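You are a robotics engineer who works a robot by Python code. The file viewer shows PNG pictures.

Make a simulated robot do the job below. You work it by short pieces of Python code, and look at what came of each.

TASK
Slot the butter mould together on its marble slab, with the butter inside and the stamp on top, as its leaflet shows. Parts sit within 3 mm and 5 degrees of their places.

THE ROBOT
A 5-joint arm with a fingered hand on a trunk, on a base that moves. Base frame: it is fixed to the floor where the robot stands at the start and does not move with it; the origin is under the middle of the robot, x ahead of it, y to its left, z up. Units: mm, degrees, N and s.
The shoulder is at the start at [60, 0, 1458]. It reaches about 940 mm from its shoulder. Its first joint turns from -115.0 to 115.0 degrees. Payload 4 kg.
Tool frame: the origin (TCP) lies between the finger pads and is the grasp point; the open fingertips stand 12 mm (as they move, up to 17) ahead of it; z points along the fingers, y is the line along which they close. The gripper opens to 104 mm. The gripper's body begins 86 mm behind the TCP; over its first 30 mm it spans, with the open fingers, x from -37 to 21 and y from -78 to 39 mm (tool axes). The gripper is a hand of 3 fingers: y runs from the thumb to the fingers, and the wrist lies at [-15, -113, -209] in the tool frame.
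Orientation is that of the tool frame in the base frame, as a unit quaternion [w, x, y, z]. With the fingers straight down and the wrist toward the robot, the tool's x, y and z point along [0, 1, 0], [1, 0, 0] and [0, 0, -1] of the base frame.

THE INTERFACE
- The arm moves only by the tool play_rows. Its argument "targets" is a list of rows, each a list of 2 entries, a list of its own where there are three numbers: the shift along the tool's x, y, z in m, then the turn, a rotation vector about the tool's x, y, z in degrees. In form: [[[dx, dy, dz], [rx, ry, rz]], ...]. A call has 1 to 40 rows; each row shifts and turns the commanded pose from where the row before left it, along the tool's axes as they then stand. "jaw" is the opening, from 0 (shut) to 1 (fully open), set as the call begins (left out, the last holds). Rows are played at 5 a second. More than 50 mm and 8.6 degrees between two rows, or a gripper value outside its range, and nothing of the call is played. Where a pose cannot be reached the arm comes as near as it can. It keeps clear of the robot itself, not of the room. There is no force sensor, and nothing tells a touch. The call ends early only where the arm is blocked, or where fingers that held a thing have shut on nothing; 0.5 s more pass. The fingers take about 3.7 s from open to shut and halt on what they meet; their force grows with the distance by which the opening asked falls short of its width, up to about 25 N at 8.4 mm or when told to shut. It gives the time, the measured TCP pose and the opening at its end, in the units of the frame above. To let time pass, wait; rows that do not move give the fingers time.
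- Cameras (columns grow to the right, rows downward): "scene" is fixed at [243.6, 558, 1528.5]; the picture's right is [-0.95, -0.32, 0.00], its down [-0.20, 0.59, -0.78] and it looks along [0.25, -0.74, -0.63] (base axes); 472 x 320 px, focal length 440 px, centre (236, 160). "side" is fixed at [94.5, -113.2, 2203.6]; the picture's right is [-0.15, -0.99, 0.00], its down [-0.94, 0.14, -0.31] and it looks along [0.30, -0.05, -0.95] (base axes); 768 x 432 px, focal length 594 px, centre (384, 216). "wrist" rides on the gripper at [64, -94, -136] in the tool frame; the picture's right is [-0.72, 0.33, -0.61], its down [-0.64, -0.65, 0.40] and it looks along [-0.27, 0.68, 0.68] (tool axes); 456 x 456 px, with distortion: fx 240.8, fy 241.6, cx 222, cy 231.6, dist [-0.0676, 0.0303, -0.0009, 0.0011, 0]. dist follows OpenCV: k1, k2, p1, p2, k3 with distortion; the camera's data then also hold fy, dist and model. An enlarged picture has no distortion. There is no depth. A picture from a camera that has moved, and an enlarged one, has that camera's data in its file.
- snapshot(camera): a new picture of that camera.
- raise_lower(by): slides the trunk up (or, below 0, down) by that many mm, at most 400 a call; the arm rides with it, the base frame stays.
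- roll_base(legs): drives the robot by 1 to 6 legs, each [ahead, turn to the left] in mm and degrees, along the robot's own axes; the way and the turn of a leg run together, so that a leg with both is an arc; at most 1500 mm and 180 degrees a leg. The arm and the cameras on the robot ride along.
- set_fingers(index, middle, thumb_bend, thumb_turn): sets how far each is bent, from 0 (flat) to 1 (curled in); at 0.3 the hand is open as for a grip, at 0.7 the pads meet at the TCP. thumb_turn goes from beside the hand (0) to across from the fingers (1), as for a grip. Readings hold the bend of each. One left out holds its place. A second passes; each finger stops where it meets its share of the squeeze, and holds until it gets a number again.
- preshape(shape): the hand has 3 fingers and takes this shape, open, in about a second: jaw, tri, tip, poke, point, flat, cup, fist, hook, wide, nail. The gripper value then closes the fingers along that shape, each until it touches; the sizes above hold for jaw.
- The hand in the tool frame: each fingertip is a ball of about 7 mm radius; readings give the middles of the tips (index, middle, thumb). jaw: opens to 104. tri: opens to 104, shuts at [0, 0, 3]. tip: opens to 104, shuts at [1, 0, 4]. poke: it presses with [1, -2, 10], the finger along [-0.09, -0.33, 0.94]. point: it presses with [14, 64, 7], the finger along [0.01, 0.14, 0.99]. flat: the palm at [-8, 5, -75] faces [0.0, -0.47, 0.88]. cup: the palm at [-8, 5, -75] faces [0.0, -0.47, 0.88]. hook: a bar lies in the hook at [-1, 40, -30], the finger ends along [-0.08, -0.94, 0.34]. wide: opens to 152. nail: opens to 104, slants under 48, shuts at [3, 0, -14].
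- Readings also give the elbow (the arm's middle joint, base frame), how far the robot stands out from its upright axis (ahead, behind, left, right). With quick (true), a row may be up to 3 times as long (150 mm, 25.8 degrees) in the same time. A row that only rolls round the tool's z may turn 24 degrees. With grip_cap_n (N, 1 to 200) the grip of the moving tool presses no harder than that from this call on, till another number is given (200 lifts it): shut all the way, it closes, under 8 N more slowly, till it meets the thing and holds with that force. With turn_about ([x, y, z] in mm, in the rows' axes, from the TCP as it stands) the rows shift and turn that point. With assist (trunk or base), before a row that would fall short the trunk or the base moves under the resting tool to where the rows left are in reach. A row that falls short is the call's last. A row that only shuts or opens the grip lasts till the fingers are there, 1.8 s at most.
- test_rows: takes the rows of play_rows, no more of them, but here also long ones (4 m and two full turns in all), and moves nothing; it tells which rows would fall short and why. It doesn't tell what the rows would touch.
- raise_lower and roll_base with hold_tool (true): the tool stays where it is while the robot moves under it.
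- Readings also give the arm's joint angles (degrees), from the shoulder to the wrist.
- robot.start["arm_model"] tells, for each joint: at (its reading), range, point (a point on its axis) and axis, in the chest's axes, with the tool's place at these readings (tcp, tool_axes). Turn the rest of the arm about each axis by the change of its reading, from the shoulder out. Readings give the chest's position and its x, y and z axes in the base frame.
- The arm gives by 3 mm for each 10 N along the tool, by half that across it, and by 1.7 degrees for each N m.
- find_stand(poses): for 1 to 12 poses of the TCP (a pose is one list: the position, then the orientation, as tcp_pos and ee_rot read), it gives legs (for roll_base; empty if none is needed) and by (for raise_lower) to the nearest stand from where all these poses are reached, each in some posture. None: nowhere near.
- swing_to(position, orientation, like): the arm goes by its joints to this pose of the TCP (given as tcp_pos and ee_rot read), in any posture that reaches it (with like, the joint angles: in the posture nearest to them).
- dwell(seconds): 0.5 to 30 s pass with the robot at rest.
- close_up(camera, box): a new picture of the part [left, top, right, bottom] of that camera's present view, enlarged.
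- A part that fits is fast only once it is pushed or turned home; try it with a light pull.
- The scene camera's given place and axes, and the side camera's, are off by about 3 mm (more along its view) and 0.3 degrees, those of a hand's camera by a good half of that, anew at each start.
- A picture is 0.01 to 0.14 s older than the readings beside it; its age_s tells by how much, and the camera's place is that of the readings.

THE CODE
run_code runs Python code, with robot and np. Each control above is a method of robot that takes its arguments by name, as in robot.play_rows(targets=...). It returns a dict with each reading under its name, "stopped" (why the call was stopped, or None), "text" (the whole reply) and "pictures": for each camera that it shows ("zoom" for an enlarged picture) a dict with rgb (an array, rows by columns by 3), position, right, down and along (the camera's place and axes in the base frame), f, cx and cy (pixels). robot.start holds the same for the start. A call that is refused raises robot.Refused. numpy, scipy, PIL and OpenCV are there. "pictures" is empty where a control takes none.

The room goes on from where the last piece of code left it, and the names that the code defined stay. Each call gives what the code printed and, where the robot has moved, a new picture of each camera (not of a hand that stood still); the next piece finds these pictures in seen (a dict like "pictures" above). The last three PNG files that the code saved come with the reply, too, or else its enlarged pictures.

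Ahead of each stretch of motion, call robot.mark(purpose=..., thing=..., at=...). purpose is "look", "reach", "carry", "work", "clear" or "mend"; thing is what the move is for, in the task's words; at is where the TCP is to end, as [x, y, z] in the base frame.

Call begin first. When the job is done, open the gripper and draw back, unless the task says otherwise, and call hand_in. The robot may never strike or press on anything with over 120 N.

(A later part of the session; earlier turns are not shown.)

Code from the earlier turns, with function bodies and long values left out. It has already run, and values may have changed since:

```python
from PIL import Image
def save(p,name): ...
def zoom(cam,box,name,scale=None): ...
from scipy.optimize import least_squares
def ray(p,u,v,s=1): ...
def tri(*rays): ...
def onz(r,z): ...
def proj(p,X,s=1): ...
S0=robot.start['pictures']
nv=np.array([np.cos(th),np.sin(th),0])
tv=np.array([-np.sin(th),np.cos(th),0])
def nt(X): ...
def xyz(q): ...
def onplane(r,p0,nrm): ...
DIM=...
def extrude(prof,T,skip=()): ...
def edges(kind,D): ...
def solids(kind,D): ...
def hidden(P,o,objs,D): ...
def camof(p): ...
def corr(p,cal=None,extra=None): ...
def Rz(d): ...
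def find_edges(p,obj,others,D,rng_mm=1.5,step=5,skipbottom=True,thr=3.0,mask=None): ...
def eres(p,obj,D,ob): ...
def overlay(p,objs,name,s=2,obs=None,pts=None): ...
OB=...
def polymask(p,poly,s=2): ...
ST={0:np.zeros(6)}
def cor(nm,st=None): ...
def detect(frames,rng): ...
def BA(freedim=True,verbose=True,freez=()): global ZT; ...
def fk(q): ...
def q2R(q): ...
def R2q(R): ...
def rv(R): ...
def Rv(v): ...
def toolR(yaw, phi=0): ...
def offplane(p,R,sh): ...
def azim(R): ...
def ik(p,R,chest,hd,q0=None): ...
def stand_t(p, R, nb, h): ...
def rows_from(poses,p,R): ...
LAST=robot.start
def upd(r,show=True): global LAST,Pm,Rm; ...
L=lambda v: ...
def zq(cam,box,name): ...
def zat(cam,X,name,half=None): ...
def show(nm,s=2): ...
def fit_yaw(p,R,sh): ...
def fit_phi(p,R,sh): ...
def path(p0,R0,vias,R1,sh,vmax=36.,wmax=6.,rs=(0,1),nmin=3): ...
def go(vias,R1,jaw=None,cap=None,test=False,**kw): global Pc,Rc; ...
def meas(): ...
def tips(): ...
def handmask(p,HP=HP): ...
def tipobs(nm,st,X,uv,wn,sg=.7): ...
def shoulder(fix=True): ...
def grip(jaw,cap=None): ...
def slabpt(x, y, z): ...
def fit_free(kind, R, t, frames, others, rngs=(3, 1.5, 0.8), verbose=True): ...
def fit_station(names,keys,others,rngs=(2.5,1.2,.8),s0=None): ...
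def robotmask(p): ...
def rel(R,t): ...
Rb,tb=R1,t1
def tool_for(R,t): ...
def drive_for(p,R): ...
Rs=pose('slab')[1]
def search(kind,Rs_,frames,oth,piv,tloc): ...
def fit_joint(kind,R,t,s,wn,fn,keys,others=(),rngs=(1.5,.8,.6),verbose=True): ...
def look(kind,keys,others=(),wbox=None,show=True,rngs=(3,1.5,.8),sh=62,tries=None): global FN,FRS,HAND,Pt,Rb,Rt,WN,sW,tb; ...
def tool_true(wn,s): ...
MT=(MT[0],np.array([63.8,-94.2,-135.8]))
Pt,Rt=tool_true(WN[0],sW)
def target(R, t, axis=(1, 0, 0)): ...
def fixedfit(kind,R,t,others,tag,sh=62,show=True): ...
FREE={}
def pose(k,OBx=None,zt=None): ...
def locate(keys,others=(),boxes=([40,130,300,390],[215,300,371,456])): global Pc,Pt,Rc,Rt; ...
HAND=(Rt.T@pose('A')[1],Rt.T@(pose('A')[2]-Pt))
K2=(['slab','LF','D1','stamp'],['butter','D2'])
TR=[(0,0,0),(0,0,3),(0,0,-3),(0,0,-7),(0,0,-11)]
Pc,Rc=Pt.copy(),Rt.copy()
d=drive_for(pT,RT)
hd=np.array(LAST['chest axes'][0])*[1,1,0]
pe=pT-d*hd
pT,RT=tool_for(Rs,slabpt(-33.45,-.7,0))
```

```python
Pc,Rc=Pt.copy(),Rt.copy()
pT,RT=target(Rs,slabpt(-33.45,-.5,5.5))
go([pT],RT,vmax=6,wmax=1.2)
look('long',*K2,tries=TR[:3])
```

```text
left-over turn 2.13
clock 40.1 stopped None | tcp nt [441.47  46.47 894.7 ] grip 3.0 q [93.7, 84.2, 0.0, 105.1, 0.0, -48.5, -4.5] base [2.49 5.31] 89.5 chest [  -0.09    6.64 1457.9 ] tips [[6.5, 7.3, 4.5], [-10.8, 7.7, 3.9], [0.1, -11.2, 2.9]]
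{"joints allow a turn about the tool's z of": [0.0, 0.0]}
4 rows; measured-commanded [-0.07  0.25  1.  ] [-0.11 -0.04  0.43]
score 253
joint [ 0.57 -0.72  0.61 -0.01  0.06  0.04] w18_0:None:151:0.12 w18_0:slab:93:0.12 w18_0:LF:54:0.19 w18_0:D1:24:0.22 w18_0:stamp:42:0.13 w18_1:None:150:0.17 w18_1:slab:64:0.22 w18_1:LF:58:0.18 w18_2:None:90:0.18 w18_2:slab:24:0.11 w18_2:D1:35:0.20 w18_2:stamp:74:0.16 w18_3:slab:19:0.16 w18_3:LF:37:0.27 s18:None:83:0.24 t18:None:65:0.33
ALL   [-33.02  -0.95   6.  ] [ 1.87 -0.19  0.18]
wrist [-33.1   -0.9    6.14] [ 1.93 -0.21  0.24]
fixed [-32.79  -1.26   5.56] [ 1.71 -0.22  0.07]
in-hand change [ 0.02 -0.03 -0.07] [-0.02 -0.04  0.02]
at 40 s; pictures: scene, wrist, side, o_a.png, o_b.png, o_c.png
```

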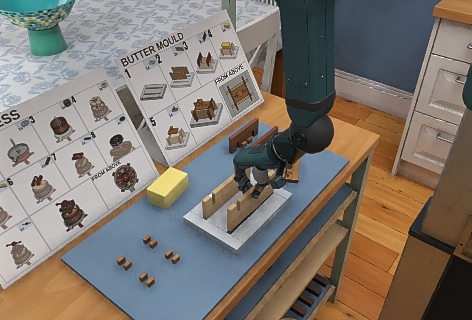

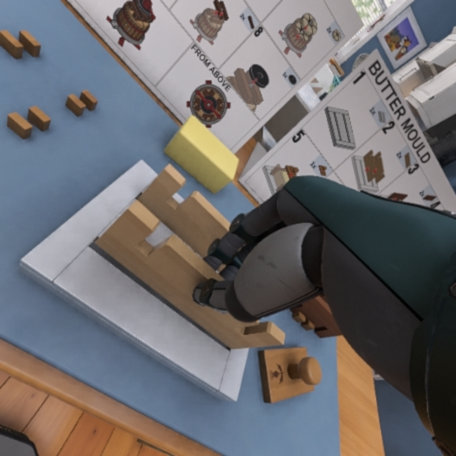

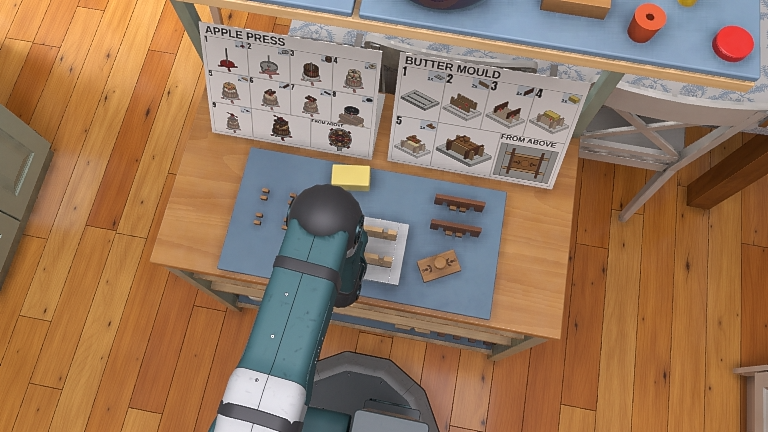

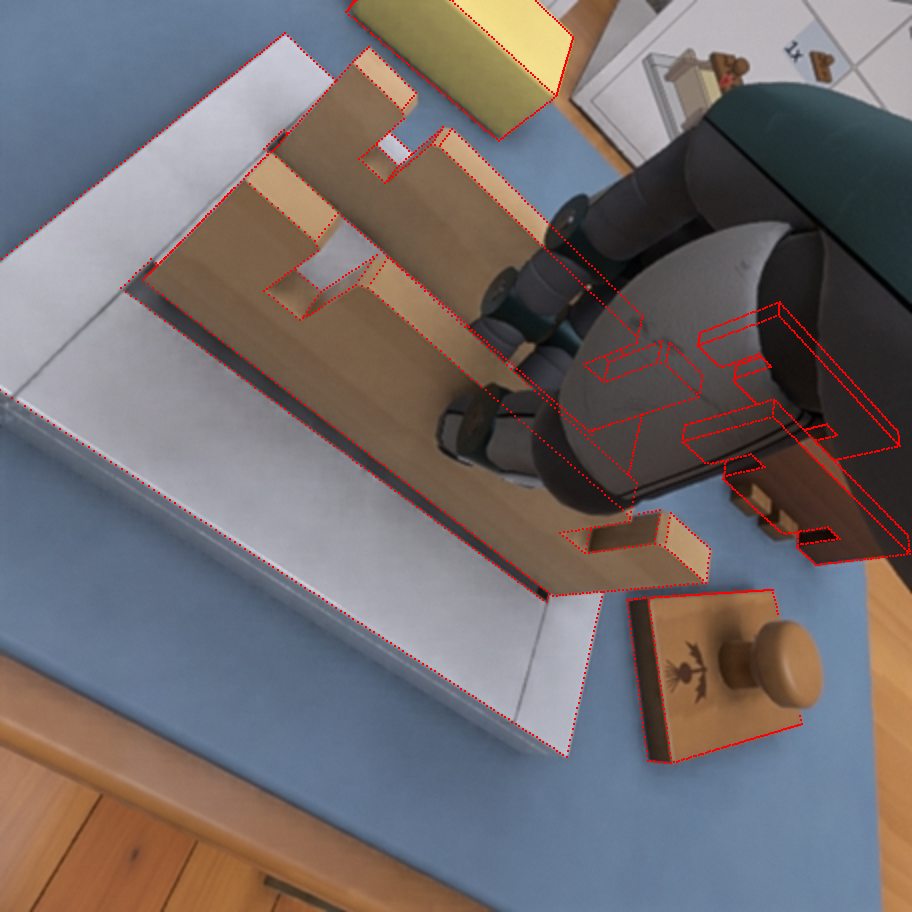

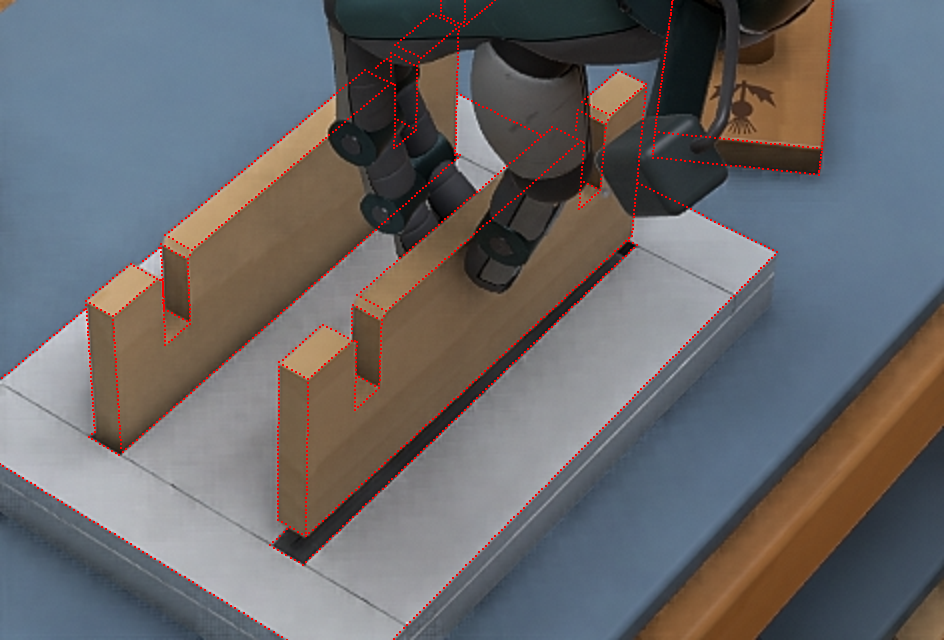

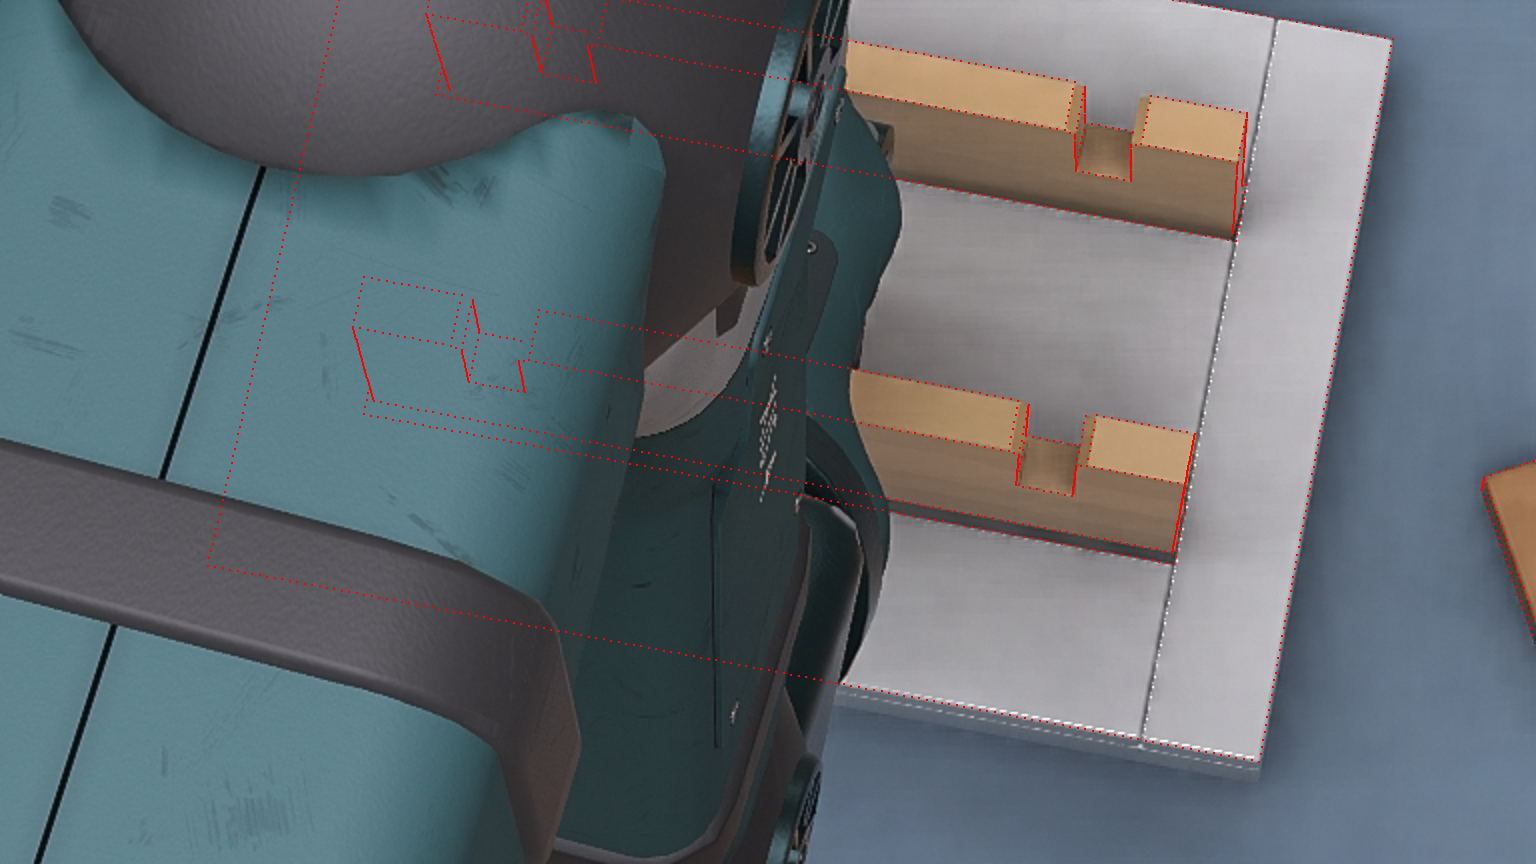

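```python
Pc,Rc=Pt.copy(),Rt.copy()
dl=Rs@np.array([-.45,.8,0])
go([Pc+dl+[0,0,-1.5],Pc+dl+[0,0,-4],Pc+dl+Rs@[0,.6,0]+[0,0,-13.3]],Rc,vmax=2.6)
look('long',*K2,tries=TR[:3],show=False)
overlay(FRS[-2][0],[pose('slab'),pose('LF'),('long',Rb,tb)],'o_b')
```

```text
clock 41.7 stopped None | tcp nt [442.22  47.05 881.1 ] grip 3.1 q [93.6, 86.3, 0.0, 103.0, 0.0, -48.6, -4.5] base [2.49 5.31] 89.5 chest [  -0.28    6.57 1457.9 ] tips [[6.5, 7.3, 4.5], [-10.8, 7.7, 3.9], [0.1, -11.2, 2.9]]
{"joints allow a turn about the tool's z of": [0.0, 0.0]}
7 rows; measured-commanded [ 0.82 -0.32  0.26] [0.2  0.06 0.23]
score 218
joint [-0.15 -0.1  -0.39  0.02 -0.03  0.17] w19_0:None:110:0.11 w19_0:slab:98:0.11 w19_0:LF:55:0.14 w19_0:D1:15:0.15 w19_0:stamp:43:0.16 w19_1:None:103:0.12 w19_1:slab:66:0.18 w19_1:LF:33:0.23 w19_2:None:80:0.15 w19_2:slab:27:0.23 w19_2:D1:24:0.22 w19_2:stamp:75:0.15 w19_3:slab:22:0.19 w19_3:LF:24:0.23 s19:None:73:0.20 t19:None:62:0.36
ALL   [-33.75  -1.1   -6.94] [ 0.13 -0.35 -0.03]
wrist [-33.75  -1.11  -6.95] [ 0.11 -0.34 -0.04]
fixed [-33.74  -1.23  -7.16] [ 0.1  -0.31 -0.07]
in-hand change [-1.66  0.16 -0.09] [-0.23 -1.85  0.28]
at 42 s; pictures: scene, wrist, side, o_b.png
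```

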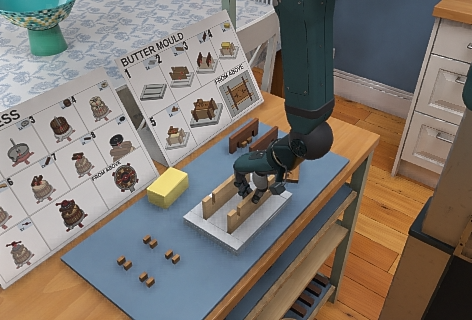

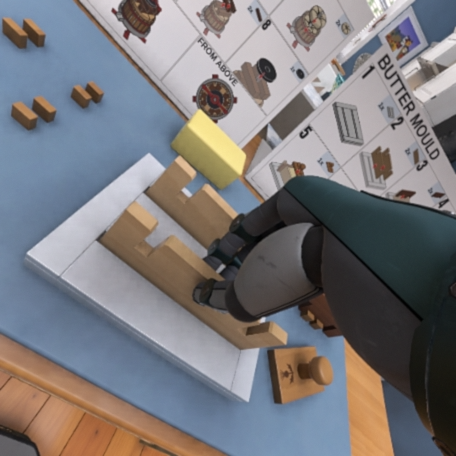

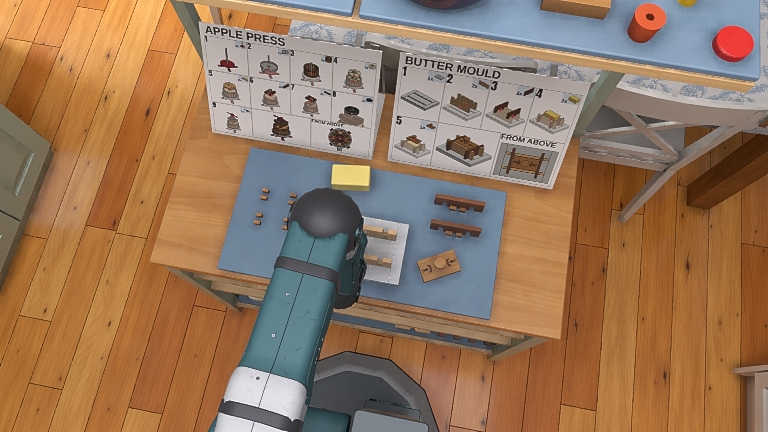

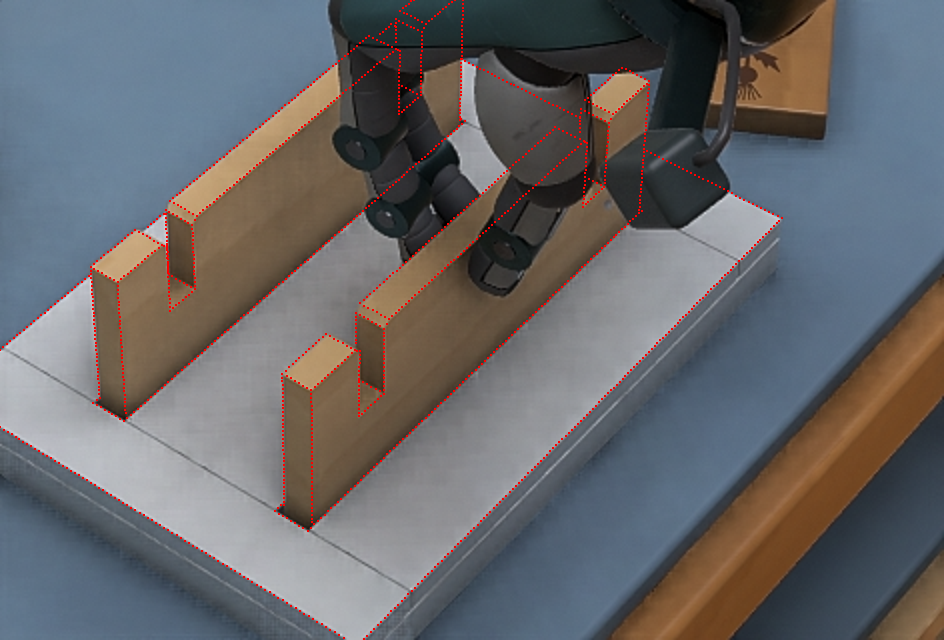

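```python
FREE['LN']=('long',Rb,tb)
P1,R1=tool_true('w1_a',ST[1])
for a,b in [((290,222),(712,291)),((330,303),(640,365)),((548,403),(562,620))]:
    X,e=tri(ray(cor('s1_hand'),*a,2),ray(cor('w1_a',1),*b,2));print(R1.T@(X-P1),e)
sd=corr(S0['side']);sc=corr(S0['scene']);wr=corr(S0['wrist'])
print('post',[nt(onz(ray(sd,*uv),z)) for uv,z in [((576,138),808),((612,68),1000),((612,68),1100),((612,68),1200)]])
print('shelf edge',[nt(onz(ray(sd,612,66),z)) for z in(1200,1300,1400,1500)],[nt(onz(ray(sd,767,92),z)) for z in(1200,1300,1400,1500)])
print('leaflet',nt(tri(ray(sd,419,54),ray(sc,226,11))[0]),[ (nt(x),e) for x,e in [tri(ray(sd,590,83),ray(sc,226,11)),tri(ray(sd,400,52),ray(sc,114,57)),tri(ray(sd,552,189),ray(sc,264,102))]])
PHI=-34
def base_pose():
    c=np.array(LAST['chest position']);a=LAST['chest axes'][0];q=nt(c);return np.array([q[0],q[1],np.degrees(np.arctan2(a[1],a[0]))+19.2])
def after(b,legs):
    n,t,h=b
    for d,dh in legs:
        k=np.sinc(np.radians(dh)/2/np.pi);m=np.radians(h+dh/2);n+=d*k*np.cos(m);t+=d*k*np.sin(m);h+=dh
    return np.array([n,t,h])
def sh_of(b):return xyz([b[0]+60*np.cos(np.radians(b[2])),b[1]+60*np.sin(np.radians(b[2])),0])
def solve_legs(fn,p,R,b=None):
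    b=base_pose() if b is None else b
    d=least_squares(lambda x:offplane(p,R,sh_of(after(b,fn(x[0])))),[0.]).x[0];return [[float(u),float(v)] for u,v in fn(d)]
def carry_back(p,R,b0,b1,dz=0):  # the pose that, ridden from stand b0 to b1, ends at p,R
    Q=Rz(b0[2]-b1[2]);return Q@(p-xyz([b1[0],b1[1],0]))+xyz([b0[0],b0[1],-dz]),Q@R
def dgrasp(k):return pose(k)[2]+[0,0,DIM['dH']-11.5]+1.0*nv-6.5*tv,toolR(OB[k][3],PHI)
for k in('D1','D2'):
    pg,Rg=dgrasp(k);legs=solve_legs(lambda d:[[d,0],[110,-19.5]],pg,Rg);b1=after(base_pose(),legs)
    print(k,legs,b1,ik(pg,Rg,xyz([b1[0],b1[1],1268]),b1[2]-19.2),'cam',nt(pg+Rg@MT[1]),'before',nt(carry_back(pg+[0,0,60],Rg,base_pose(),b1,-190)[0]))
    H=(Rg.T@pose(k)[1],Rg.T@(pose(k)[2]-pg))
    for y in(52.5,-54.5):
        R=Rs@Rz(90)@H[0].T;p=slabpt(0,y,0)-R@H[1]
        l2=solve_legs(lambda d:[[-110,19.5],[d,0]],p,R,b1);b2=after(b1,l2)
        print('   ',l2,b2,[ik(p+[0,0,z],R,xyz([b2[0],b2[1],1268]),b2[2]-19.2) for z in(0,80)])
```

```text
[ 15.54  39.36 -32.73] [0.33, 0.33]
[12.49 34.3  -5.89] [0.02, 0.02]
[  3.53 -29.58  -7.11] [0.83, 0.83]
post [array([ 861.55, -442.25,  808.  ]), array([ 952.49, -459.05, 1000.  ]), array([ 883.67, -427.19, 1100.  ]), array([ 814.84, -395.33, 1200.  ])]
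shelf edge [array([ 819.26, -395.05, 1200.  ]), array([ 750.  , -363.21, 1300.  ]), array([ 680.73, -331.38, 1400.  ]), array([ 611.46, -299.54, 1500.  ])] [array([ 814.98, -687.72, 1200.  ]), array([ 746.14, -626.64, 1300.  ]), array([ 677.3 , -565.57, 1400.  ]), array([ 608.46, -504.49, 1500.  ])]
leaflet [ 666.8   -57.74 1244.35] [(array([ 862.88, -396.06, 1060.02]), [2.26, 2.26]), (array([ 861.36,   24.  , 1071.72]), [0.79, 0.79]), (array([ 712.89, -396.52,  801.04]), [0.81, 0.81])]
D1 [[62.91351578875016, 0.0], [110.0, -19.5]] [ 20.03 177.18  69.91] (array([106.87,  70.52,  86.41, -25.46, -48.25]), np.float64(0.003991962617181072)) cam [464.1  -46.44 929.35] before [ 624.14 -146.89 1102.44]
    [[-110.0, 19.5], [-647.6887089517762, 0.0]] [  -6.32 -578.17   89.41] [(array([ 36.39,  84.73,  46.65,   0.08, -48.25]), np.float64(0.0036977276566594838)), (array([ 36.39,  72.75,  56.89,   1.83, -48.25]), np.float64(0.0036977239815751822))]
    [[-110.0, 19.5], [-755.1356376663613, 0.0]] [  -7.43 -685.61   89.41] [(array([ 36.39,  84.87,  46.36,   0.24, -48.25]), np.float64(0.0036966018263797796)), (array([ 36.39,  72.86,  56.65,   1.96, -48.25]), np.float64(0.003696606240772139))]
D2 [[110.67363912010224, 0.0], [110.0, -19.5]] [ 20.52 224.93  69.91] (array([106.86,  79.56,  62.9 , -10.99, -48.25]), np.float64(0.003794704569295574)) cam [528.96 -46.94 929.35] before [ 700.95 -170.85 1102.44]
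    [[-110.0, 19.5], [-695.4509870546759, 0.0]] [  -6.32 -578.17   89.41] [(array([ 36.39,  84.73,  46.65,   0.08, -48.25]), np.float64(0.003697717947875095)), (array([ 36.39,  72.75,  56.89,   1.83, -48.25]), np.float64(0.0036977184822266276))]
    [[-110.0, 19.5], [-802.897915769261, 0.0]] [  -7.43 -685.61   89.41] [(array([ 36.39,  84.87,  46.36,   0.24, -48.25]), np.float64(0.003696603202554663)), (array([ 36.39,  72.86,  56.65,   1.96, -48.25]), np.float64(0.0036966067216648206))]
at 42 s; pictures: none, as the robot has not moved
```

```python
def dgrasp(k):return pose(k)[2]+[0,0,DIM['dH']-13]+1.0*nv-5*tv,toolR(OB[k][3],PHI)
pg,Rg=dgrasp('D1');fn=lambda d:[[d,0],[110,-19.5]]
legs=solve_legs(fn,pg,Rg);b0=base_pose();b1=after(b0,legs)
ph,Rh=carry_back(pg+[0,0,60],Rg,b0,b1,-180)
Pc,Rc=Pt.copy(),Rt.copy()
robot.mark(purpose='clear',thing='second long side board',at=L(ph))
grip(0.28)
go([Pc+[0,0,50],Pc+[0,0,130]+(ph-Pc)*[.1,.1,0],ph],fit_yaw(ph,Rh,shoulder())[0],vmax=30,rs=(.12,1))
robot.mark(purpose='reach',thing='first dark end board',at=L(pg))
upd(robot.roll_base(legs=solve_legs(fn,pg,Rg)))
print(nt(Pm-pg),fit_phi(pg,Rg,shoulder(False))[1])
```

```text
clock 42.9 stopped None | tcp nt [441.19  46.69 879.9 ] grip 28.4 q [93.6, 86.5, 0.0, 102.8, 0.0, -48.6, -4.4] base [2.49 5.31] 89.5 chest [  -0.09    6.64 1457.9 ] tips [[5.9, 22.0, 3.7], [-11.4, 21.2, 3.7], [0.7, -23.3, 2.4]]
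{"joints allow a turn about the tool's z of": [0.0, 0.0]}
clock 46.1 stopped None | tcp nt [ 623.13 -147.69 1089.7 ] grip 29.2 q [107.0, 63.4, 0.0, 91.1, 0.0, -22.8, -48.0] base [2.49 5.31] 89.5 chest [  -0.15    6.51 1457.9 ] tips [[6.3, 20.9, 3.9], [-11.4, 21.2, 3.7], [0.7, -23.3, 2.4]]
{"joints allow a turn about the tool's z of": [0.0, 0.0]}
14 rows; measured-commanded [-1.   -0.81 -1.24] [ 0.26  0.13 -0.16]
clock 48.7 stopped None | tcp nt [ 553.98 -179.29 1089.6 ] grip 29.2 q [107.1, 63.4, 0.0, 91.2, 0.0, -23.0, -48.0] base [ 20.41 176.74] 69.5 chest [  20.33  177.88 1458.4 ] tips [[6.3, 20.9, 3.9], [-11.4, 21.2, 3.7], [0.7, -23.3, 2.4]]
[ -3.43  -4.87 238.66] 0.04310239431535121
at 49 s; pictures: scene, wrist, side
```

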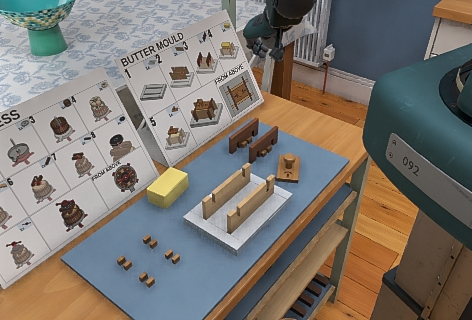

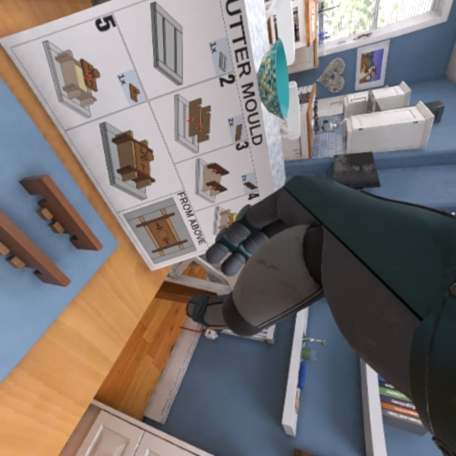

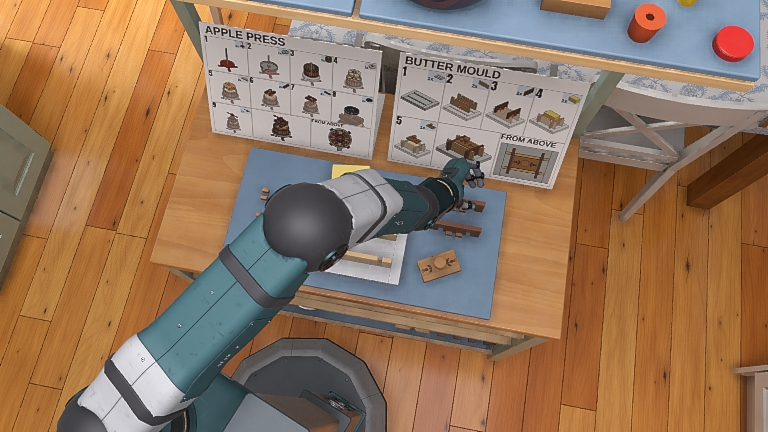

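```python
FREE['LN']=fixedfit('long',*FREE['LN'][1:],['slab','LF'],'LN',show=False)
upd(robot.raise_lower(by=-185))
p=locate(['D1','D2','stamp'],['LF','LN','slab'],boxes=([0,130,260,390],[0,250,200,450]))
overlay(p,[pose(k) for k in('D1','D2','stamp')],'o_a',pts=tips())
zat('scene',Pm+[0,0,0],'sx',90);show('sx')
```

```text
fit [(141, 0.09), (87, 0.22)]
LN [-33.5   -1.13  -7.3 ] [-0.01 -0.27 -0.15]
clock 51.5 stopped None | tcp nt [ 553.16 -177.24  905.2 ] grip 29.2 q [107.1, 63.6, 0.0, 91.1, 0.0, -23.1, -48.0] base [ 20.41 176.74] 69.5 chest [  19.19  177.8  1274.5 ] tips [[6.3, 20.9, 3.9], [-11.4, 21.2, 3.7], [0.7, -23.3, 2.4]]
station [-0.17  0.71  0.37 -0.14 -0.02  0.03] [('w20_0', 'D1', 123, 0.17), ('w20_0', 'D2', 95, 0.13), ('w20_0', 'stamp', 42, 0.16), ('w20_1', 'D1', 61, 0.11), ('w20_1', 'D2', 10, 0.07), ('w20_1', 'stamp', 45, 0.16)]
true-read [ 0.42 -0.39  1.03] [-0.06 -0.02 -0.23]
at 51 s; pictures: scene, wrist, side, o_a.png, sx.png
```

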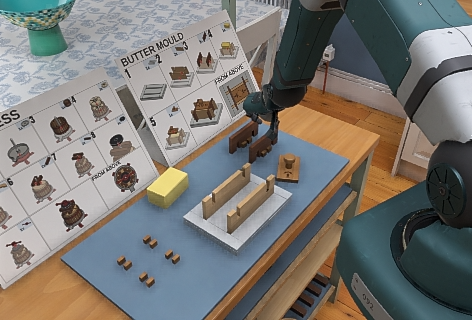

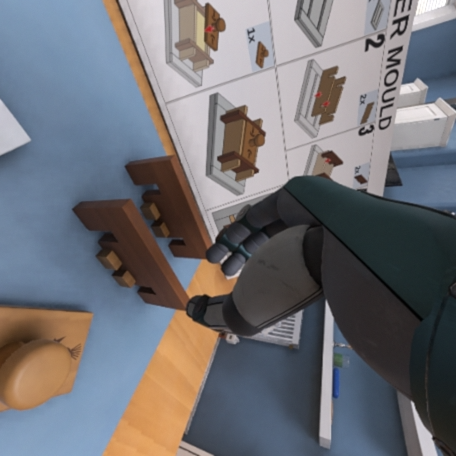

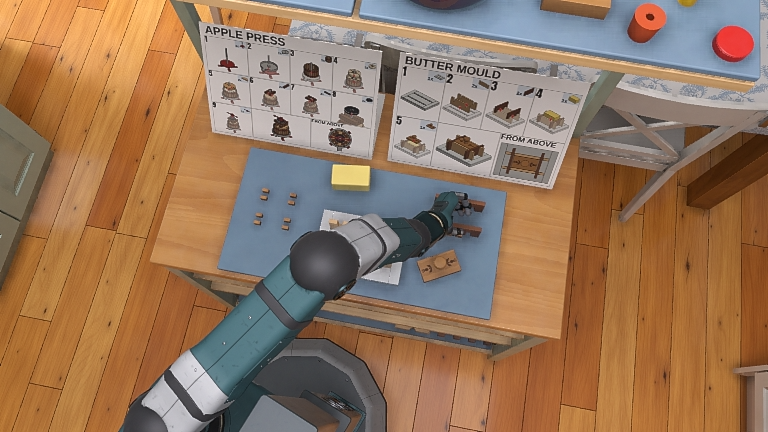

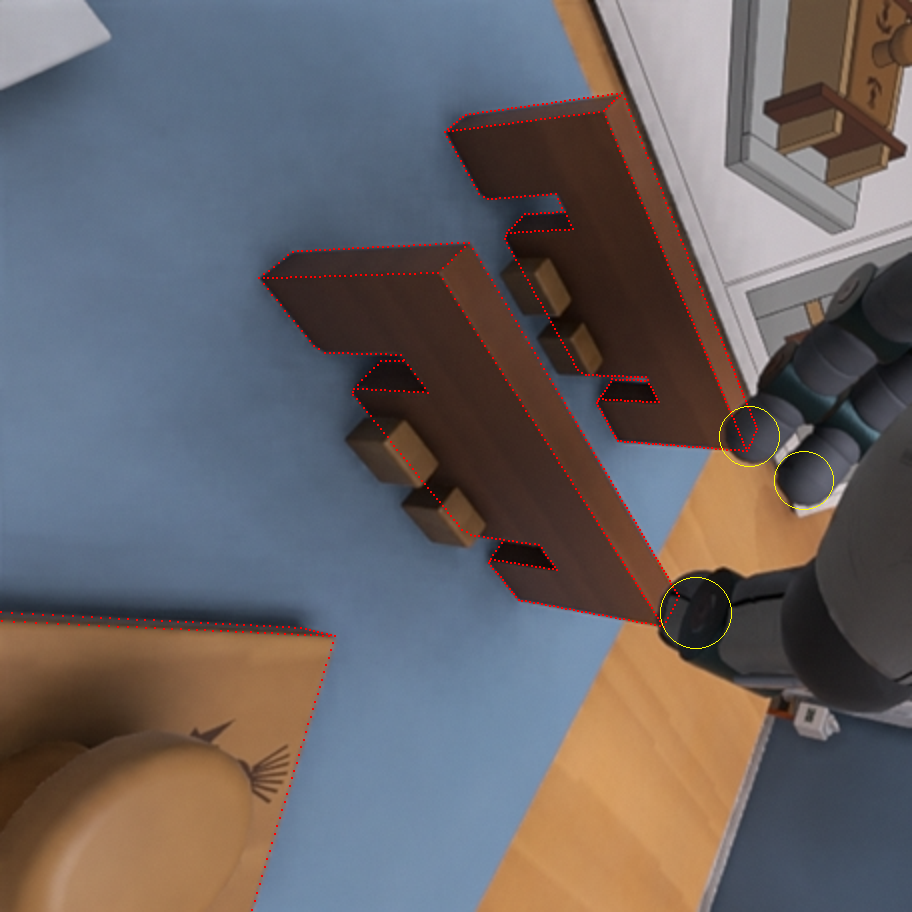

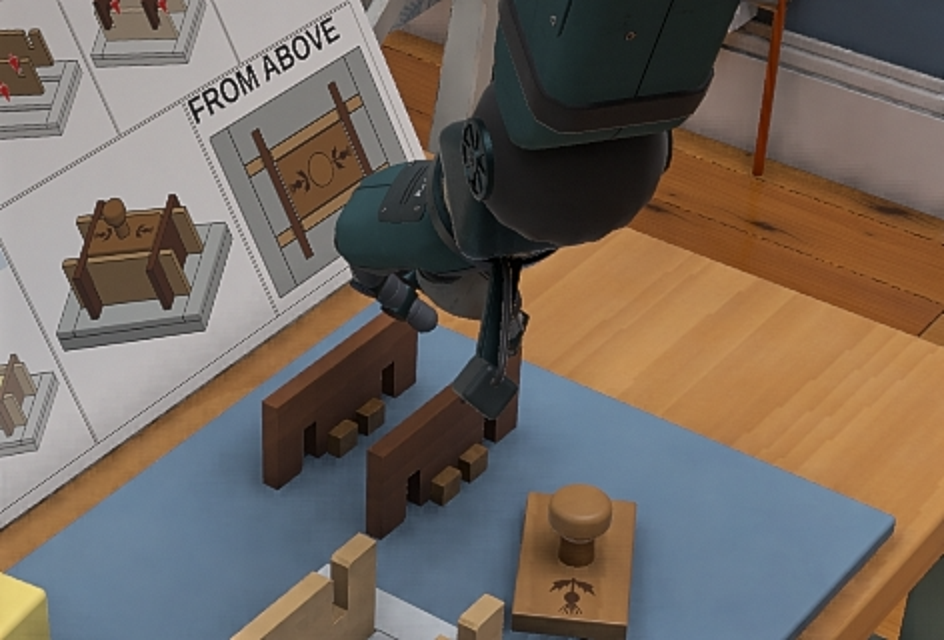

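```python
pg,Rg=dgrasp('D1');Rg,d=fit_phi(pg,Rg,shoulder());print(d)
go([pg+[0,0,35],pg],Rg,vmax=18)
grip(0,18);upd(robot.dwell(seconds=1.5));print(LAST['bend'])
p=locate(['D2','stamp'],['LF','LN','slab','D1'],boxes=([40,130,300,390],[0,250,200,450]))
overlay(p,[pose(k) for k in('D1','D2','stamp')],'o_a',pts=tips())
```

```text
-0.23096902793497964
clock 53.0 stopped None | tcp nt [ 555.65 -174.68  852.2 ] grip 29.2 q [106.7, 71.8, 0.0, 85.5, 0.0, -26.1, -48.5] base [ 20.41 176.74] 69.5 chest [  18.94  177.93 1274.5 ] tips [[6.3, 20.9, 3.9], [-11.4, 21.2, 3.7], [0.7, -23.3, 2.4]]
{"joints allow a turn about the tool's z of": [0.0, 0.0]}
5 rows; measured-commanded [-1.75 -0.26  1.26] [ 0.13 -0.1   0.13]
clock 54.8 stopped None | tcp nt [ 555.88 -174.71  852.3 ] grip 3.8 q [106.7, 71.8, 0.0, 85.5, 0.0, -26.1, -48.5] base [ 20.41 176.74] 69.5 chest [  19.03  177.96 1274.5 ] tips [[7.4, 9.0, 3.7], [-11.5, 8.1, 5.1], [1.1, -11.0, 2.4]]
{"joints allow a turn about the tool's z of": [0.0, 0.0]}
clock 56.3 stopped None | tcp nt [ 555.94 -174.58  852.3 ] grip 3.2 q [106.7, 71.8, 0.0, 85.5, 0.0, -26.1, -48.5] base [ 20.41 176.74] 69.5 chest [  19.03  177.96 1274.5 ] tips [[7.4, 9.0, 3.7], [-11.5, 8.1, 5.1], [1.1, -11.0, 2.4]]
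[0.69, 0.69, 0.68, 1.0]
station [-0.   -0.39 -0.28 -0.02  0.09  0.05] [('w21_0', 'D2', 72, 0.17), ('w21_0', 'stamp', 31, 0.1), ('w21_1', 'stamp', 35, 0.11)]
true-read [ 0.43 -0.04 -1.3 ] [-0.01 -0.04 -0.2 ]
at 56 s; pictures: scene, wrist, side, o_a.png
```

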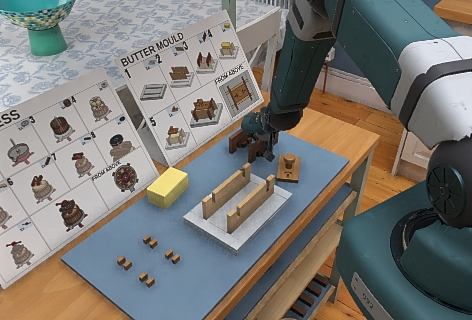

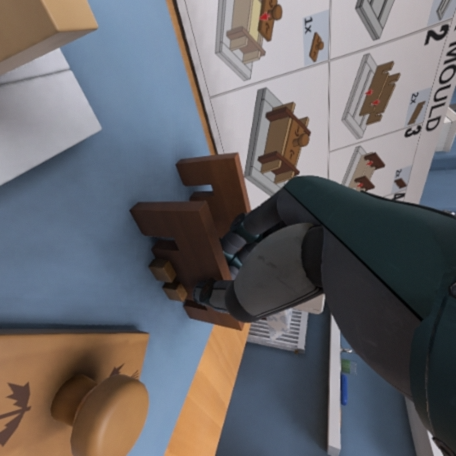

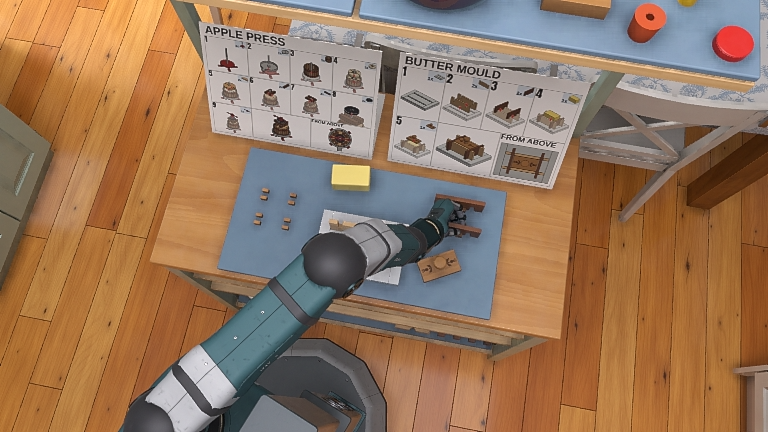

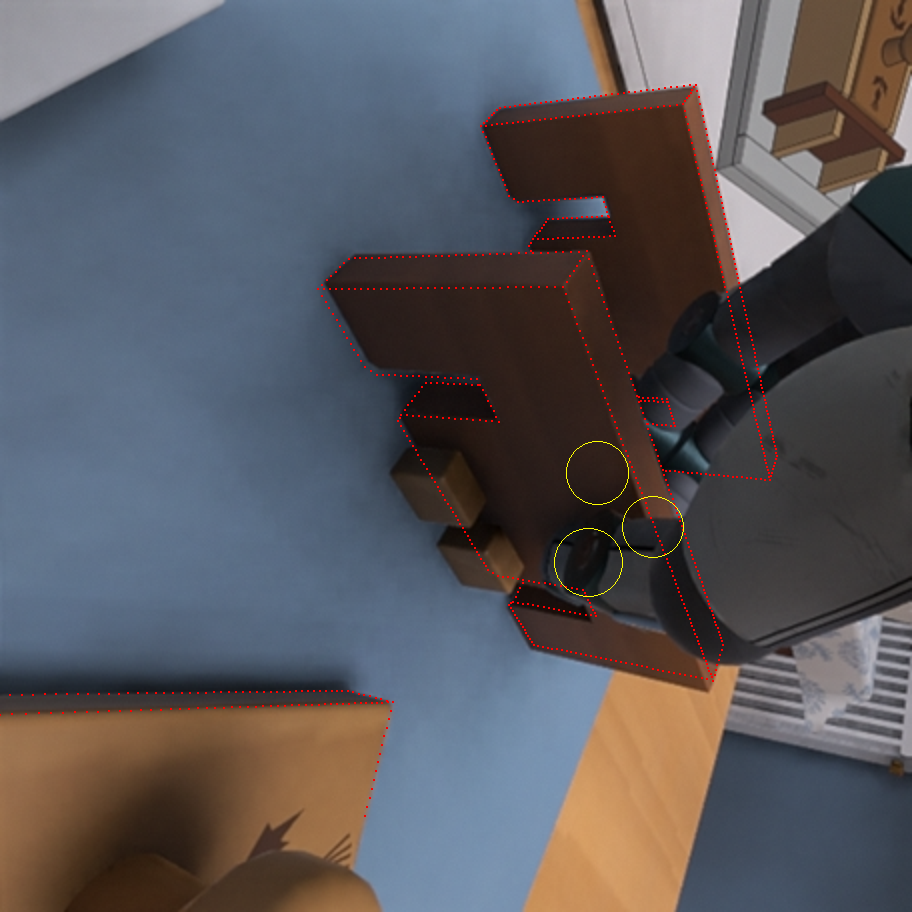

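```python
HAND=(Rt.T@pose('D1')[1],Rt.T@(pose('D1')[2]-Pt));YAW0=0
RX=Rs@Rz(90)
pT,RT=tool_for(RX,slabpt(0.2,52.5,0))
robot.mark(purpose='carry',thing='first dark end board',at=L(pT))
def go2(segs,jaw=None,cap=None):
    global Pc,Rc
    sh=shoulder();ps=[];p,R=Pc,Rc
    for vias,R1,kw in segs:
        q=path(p,R,vias,R1,sh,**kw);ps+=q;p,R=q[-1]
    rows=rows_from(ps,Pc,Rc);t=robot.test_rows(targets=rows)['text']
    if not t.startswith('every row'):raise RuntimeError(t)
    a={}
    if jaw is not None:a['jaw']=jaw
    r=upd(robot.play_rows(targets=rows,**a));Pc,Rc=ps[-1];print(len(rows),'rows; measured-commanded',nt(Pm-Pc),nt(rv(Rm@Rc.T)))
def liftgo(vias,R1,first=(3,9,18,30),**kw):
    global Pc,Rc
    sh=shoulder();ps=[(Pc+[0,0,z],Rc) for z in first];ps+=path(ps[-1][0],Rc,vias,R1,sh,**kw)
    rows=rows_from(ps,Pc,Rc);t=robot.test_rows(targets=rows)['text']
    if not t.startswith('every row'):raise RuntimeError(t)
    upd(robot.play_rows(targets=rows));Pc,Rc=ps[-1];print(len(rows),'rows; measured-commanded',nt(Pm-Pc),nt(rv(Rm@Rc.T)))
pe=xyz([550,170,962])
liftgo([Pc+[0,0,112],xyz([555,-40,964]),pe],fit_yaw(pe,Rc,shoulder())[0],vmax=30,wmax=4)
WBD=([50,150,350,450],[90,170,270,350],[0,60,220,280],[0,236,220,456])
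TRD=[(0,0,0),(0,0,4),(0,0,-4),(0,4,0),(0,-4,0),(0,0,-9),(4,0,0),(-4,0,0)]
look('dark',['slab','LF','LN','D2'],['butter','stamp'],wbox=WBD,tries=TRD)
pT,RT=tool_for(RX,slabpt(0.2,52.5,0));fnb=lambda d:[[-110,20],[d,0]]
legs=solve_legs(fnb,pT,RT);b2=after(base_pose(),legs);print(legs,b2,azim(RT),ik(pT,RT,xyz([b2[0],b2[1],1274]),b2[2]-19.2),HAND[1])
```

```text
clock 60.6 stopped None | tcp nt [551.82 169.61 962.2 ] grip 3.7 q [75.2, 45.1, 0.0, 125.7, 0.0, -39.4, -48.5] base [ 20.41 176.74] 69.5 chest [  19.    178.05 1274.5 ] tips [[7.4, 9.0, 3.7], [-10.4, 8.1, 3.9], [2.0, -10.9, 2.1]]
{"joints allow a turn about the tool's z of": [0.0, 0.0]}
19 rows; measured-commanded [ 1.82 -0.39  0.2 ] [-0.02  0.37 -0.06]
score 135
joint [0.85 0.79 1.05 0.03 0.06 0.01] w22_0:None:106:0.14 w22_0:slab:31:0.08 w22_0:LF:95:0.17 w22_0:D2:17:0.20 w22_1:None:184:0.15 w22_1:slab:8:0.05 w22_1:LF:14:0.25 w22_2:None:107:0.20 w22_3:None:61:0.11 w22_3:slab:43:0.07 w22_3:LF:126:0.24 w22_3:D2:37:0.18 s22:None:24:0.10 t22:None:47:0.32
ALL   [ 74.95 129.6   89.44] [ 1.3  -3.13 27.85]
wrist [ 74.99 129.57  89.43] [ 1.26 -3.06 27.84]
fixed [ 75.02 129.64  88.73] [ 1.5  -2.9  27.87]
in-hand change [ 0.9   1.06 -0.22] [-0.77  0.36  4.94]
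[[-110.0, 20.0], [-674.9728560633267, 0.0]] [  -4.63 -604.57   89.66] 54.41126446966397 (array([ 35.24,  94.7 ,  26.09,  12.95, -51.57]), np.float64(0.004152762828976704)) [26.82  0.96 28.53]
at 61 s; pictures: scene, wrist, side, o_a.png, o_b.png, o_c.png
```

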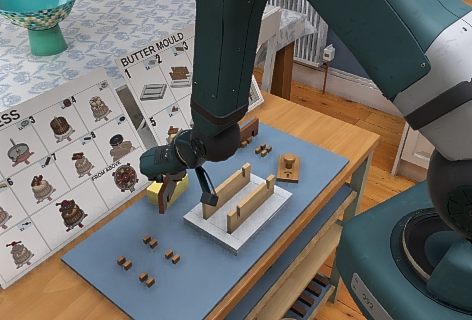

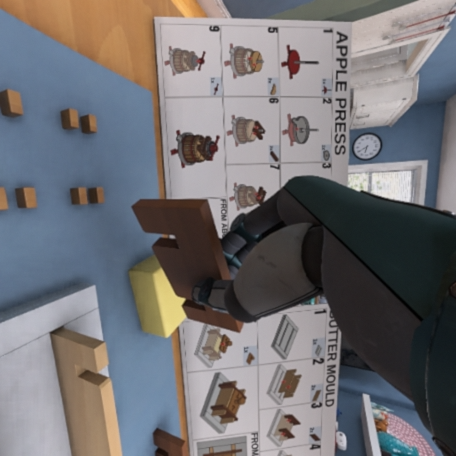

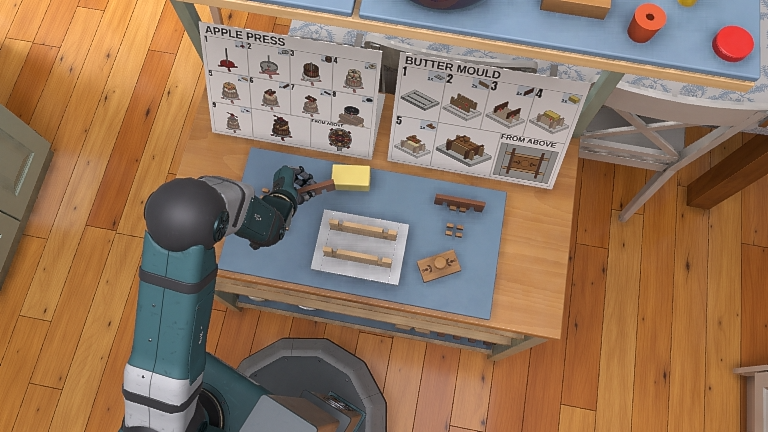

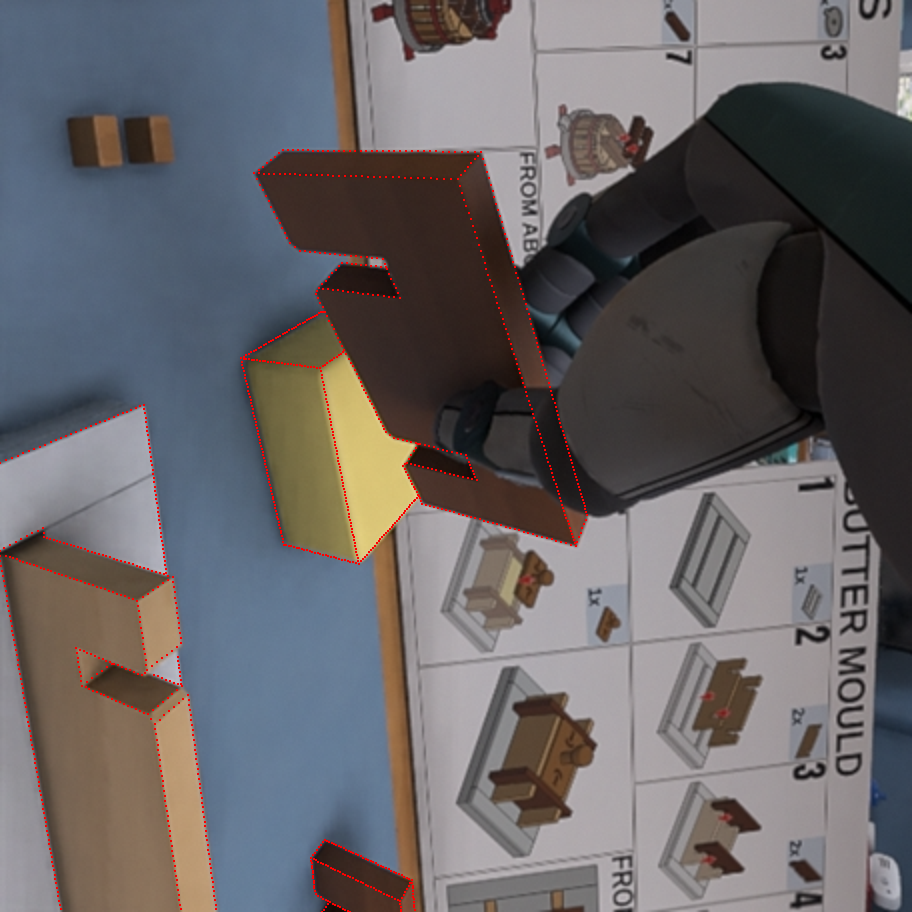

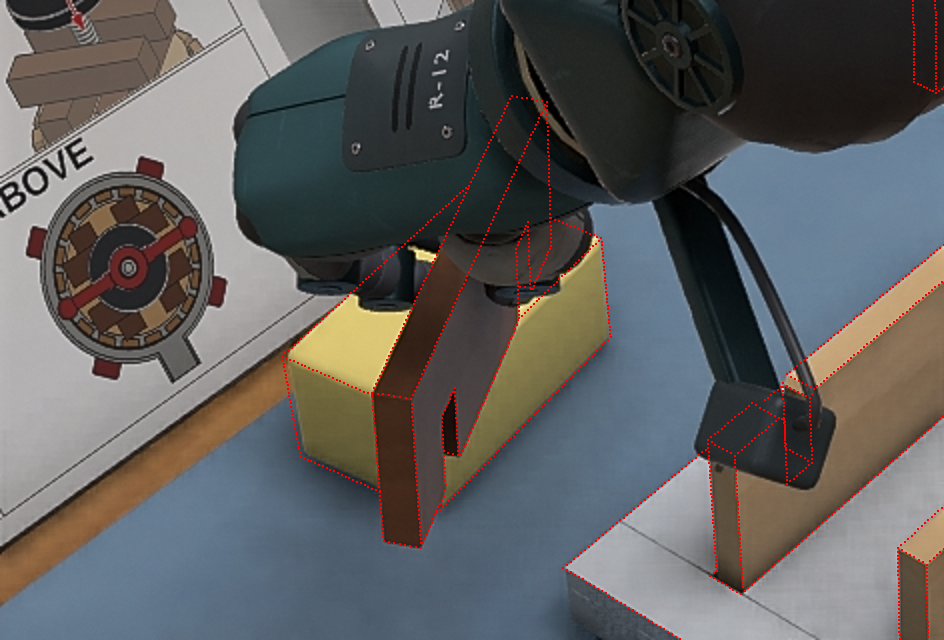

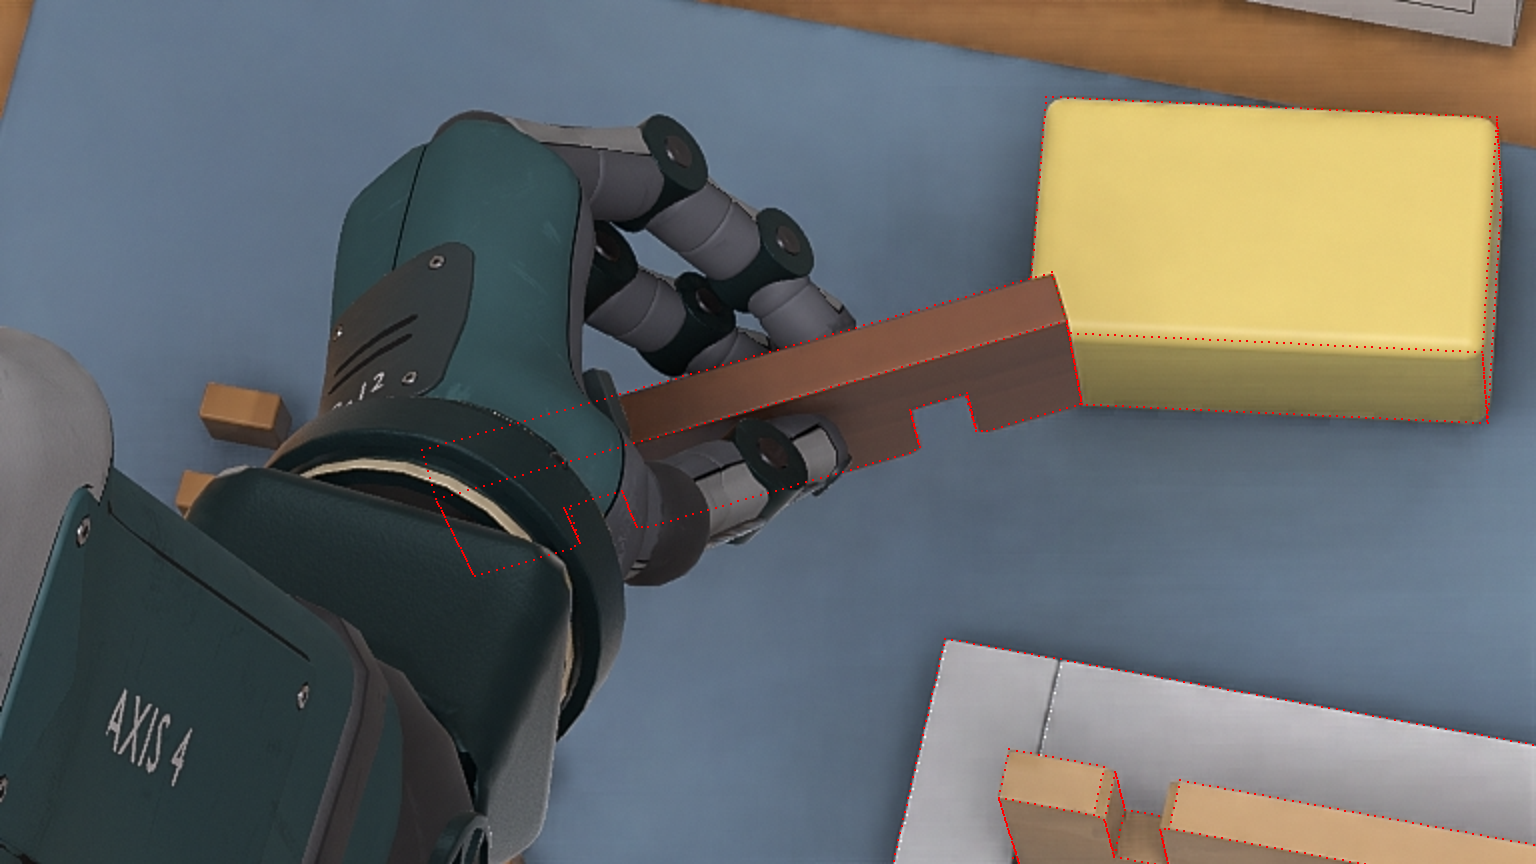

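```python
fnb=lambda d:[[-40,20.6],[d,0]]
legs=solve_legs(fnb,pT,RT);b2=after(base_pose(),legs);print(legs,b2,ik(pT,RT,xyz([b2[0],b2[1],1274]),b2[2]-19.2))
upd(robot.roll_base(legs=legs));upd(robot.dwell(seconds=0.5),False)
look('dark',['D2','stamp','slab'],['butter','LF','LN'],wbox=WBD,tries=TRD)
pT,RT=tool_for(RX,slabpt(0.2,52.5,0));b2=base_pose();print(drive_for(pT,RT),ik(pT,RT,xyz([b2[0],b2[1],1274]),b2[2]-19.2))
```

```text
[[-40.0, 20.6], [-716.4403019128514, 0.0]] [  15.34 -577.56   90.26] (array([ 35.84,  83.58,  49.57,   0.58, -51.57]), np.float64(0.004235060372394537))
clock 65.6 stopped None | tcp nt [ 514.33 -381.37  960.4 ] grip 4.1 q [75.1, 45.1, 0.0, 125.7, 0.0, -39.4, -48.4] base [  17.89 -568.01] 90.7 chest [  17.68 -566.18 1275.  ] tips [[5.7, 8.4, 4.2], [-9.9, 6.8, 4.7], [0.8, -10.8, 2.1]]
score 213
joint [ 0.16 -1.87 -0.6  -0.03 -0.    0.02] w23_0:None:115:0.13 w23_0:D2:21:0.15 w23_1:None:187:0.17 w23_2:None:113:0.18 w23_2:D2:106:0.13 w23_2:stamp:24:0.13 w23_3:None:61:0.08 s23:None:56:0.08 t23:None:87:0.17
ALL   [  41.42 -421.7    89.65] [ 2.71 -4.26 47.71]
wrist [  41.51 -421.72   89.59] [ 2.68 -4.21 47.68]
fixed [  41.46 -421.71   89.6 ] [ 2.68 -4.3  47.74]
in-hand change [-0.34  1.22 -0.31] [-0.49  0.    2.1 ]
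-19.14795878139165 (array([ 36.76,  81.92,  52.74,   0.37, -53.46]), np.float64(1.3582694425684816))
at 66 s; pictures: scene, wrist, side, o_a.png, o_b.png, o_c.png
```

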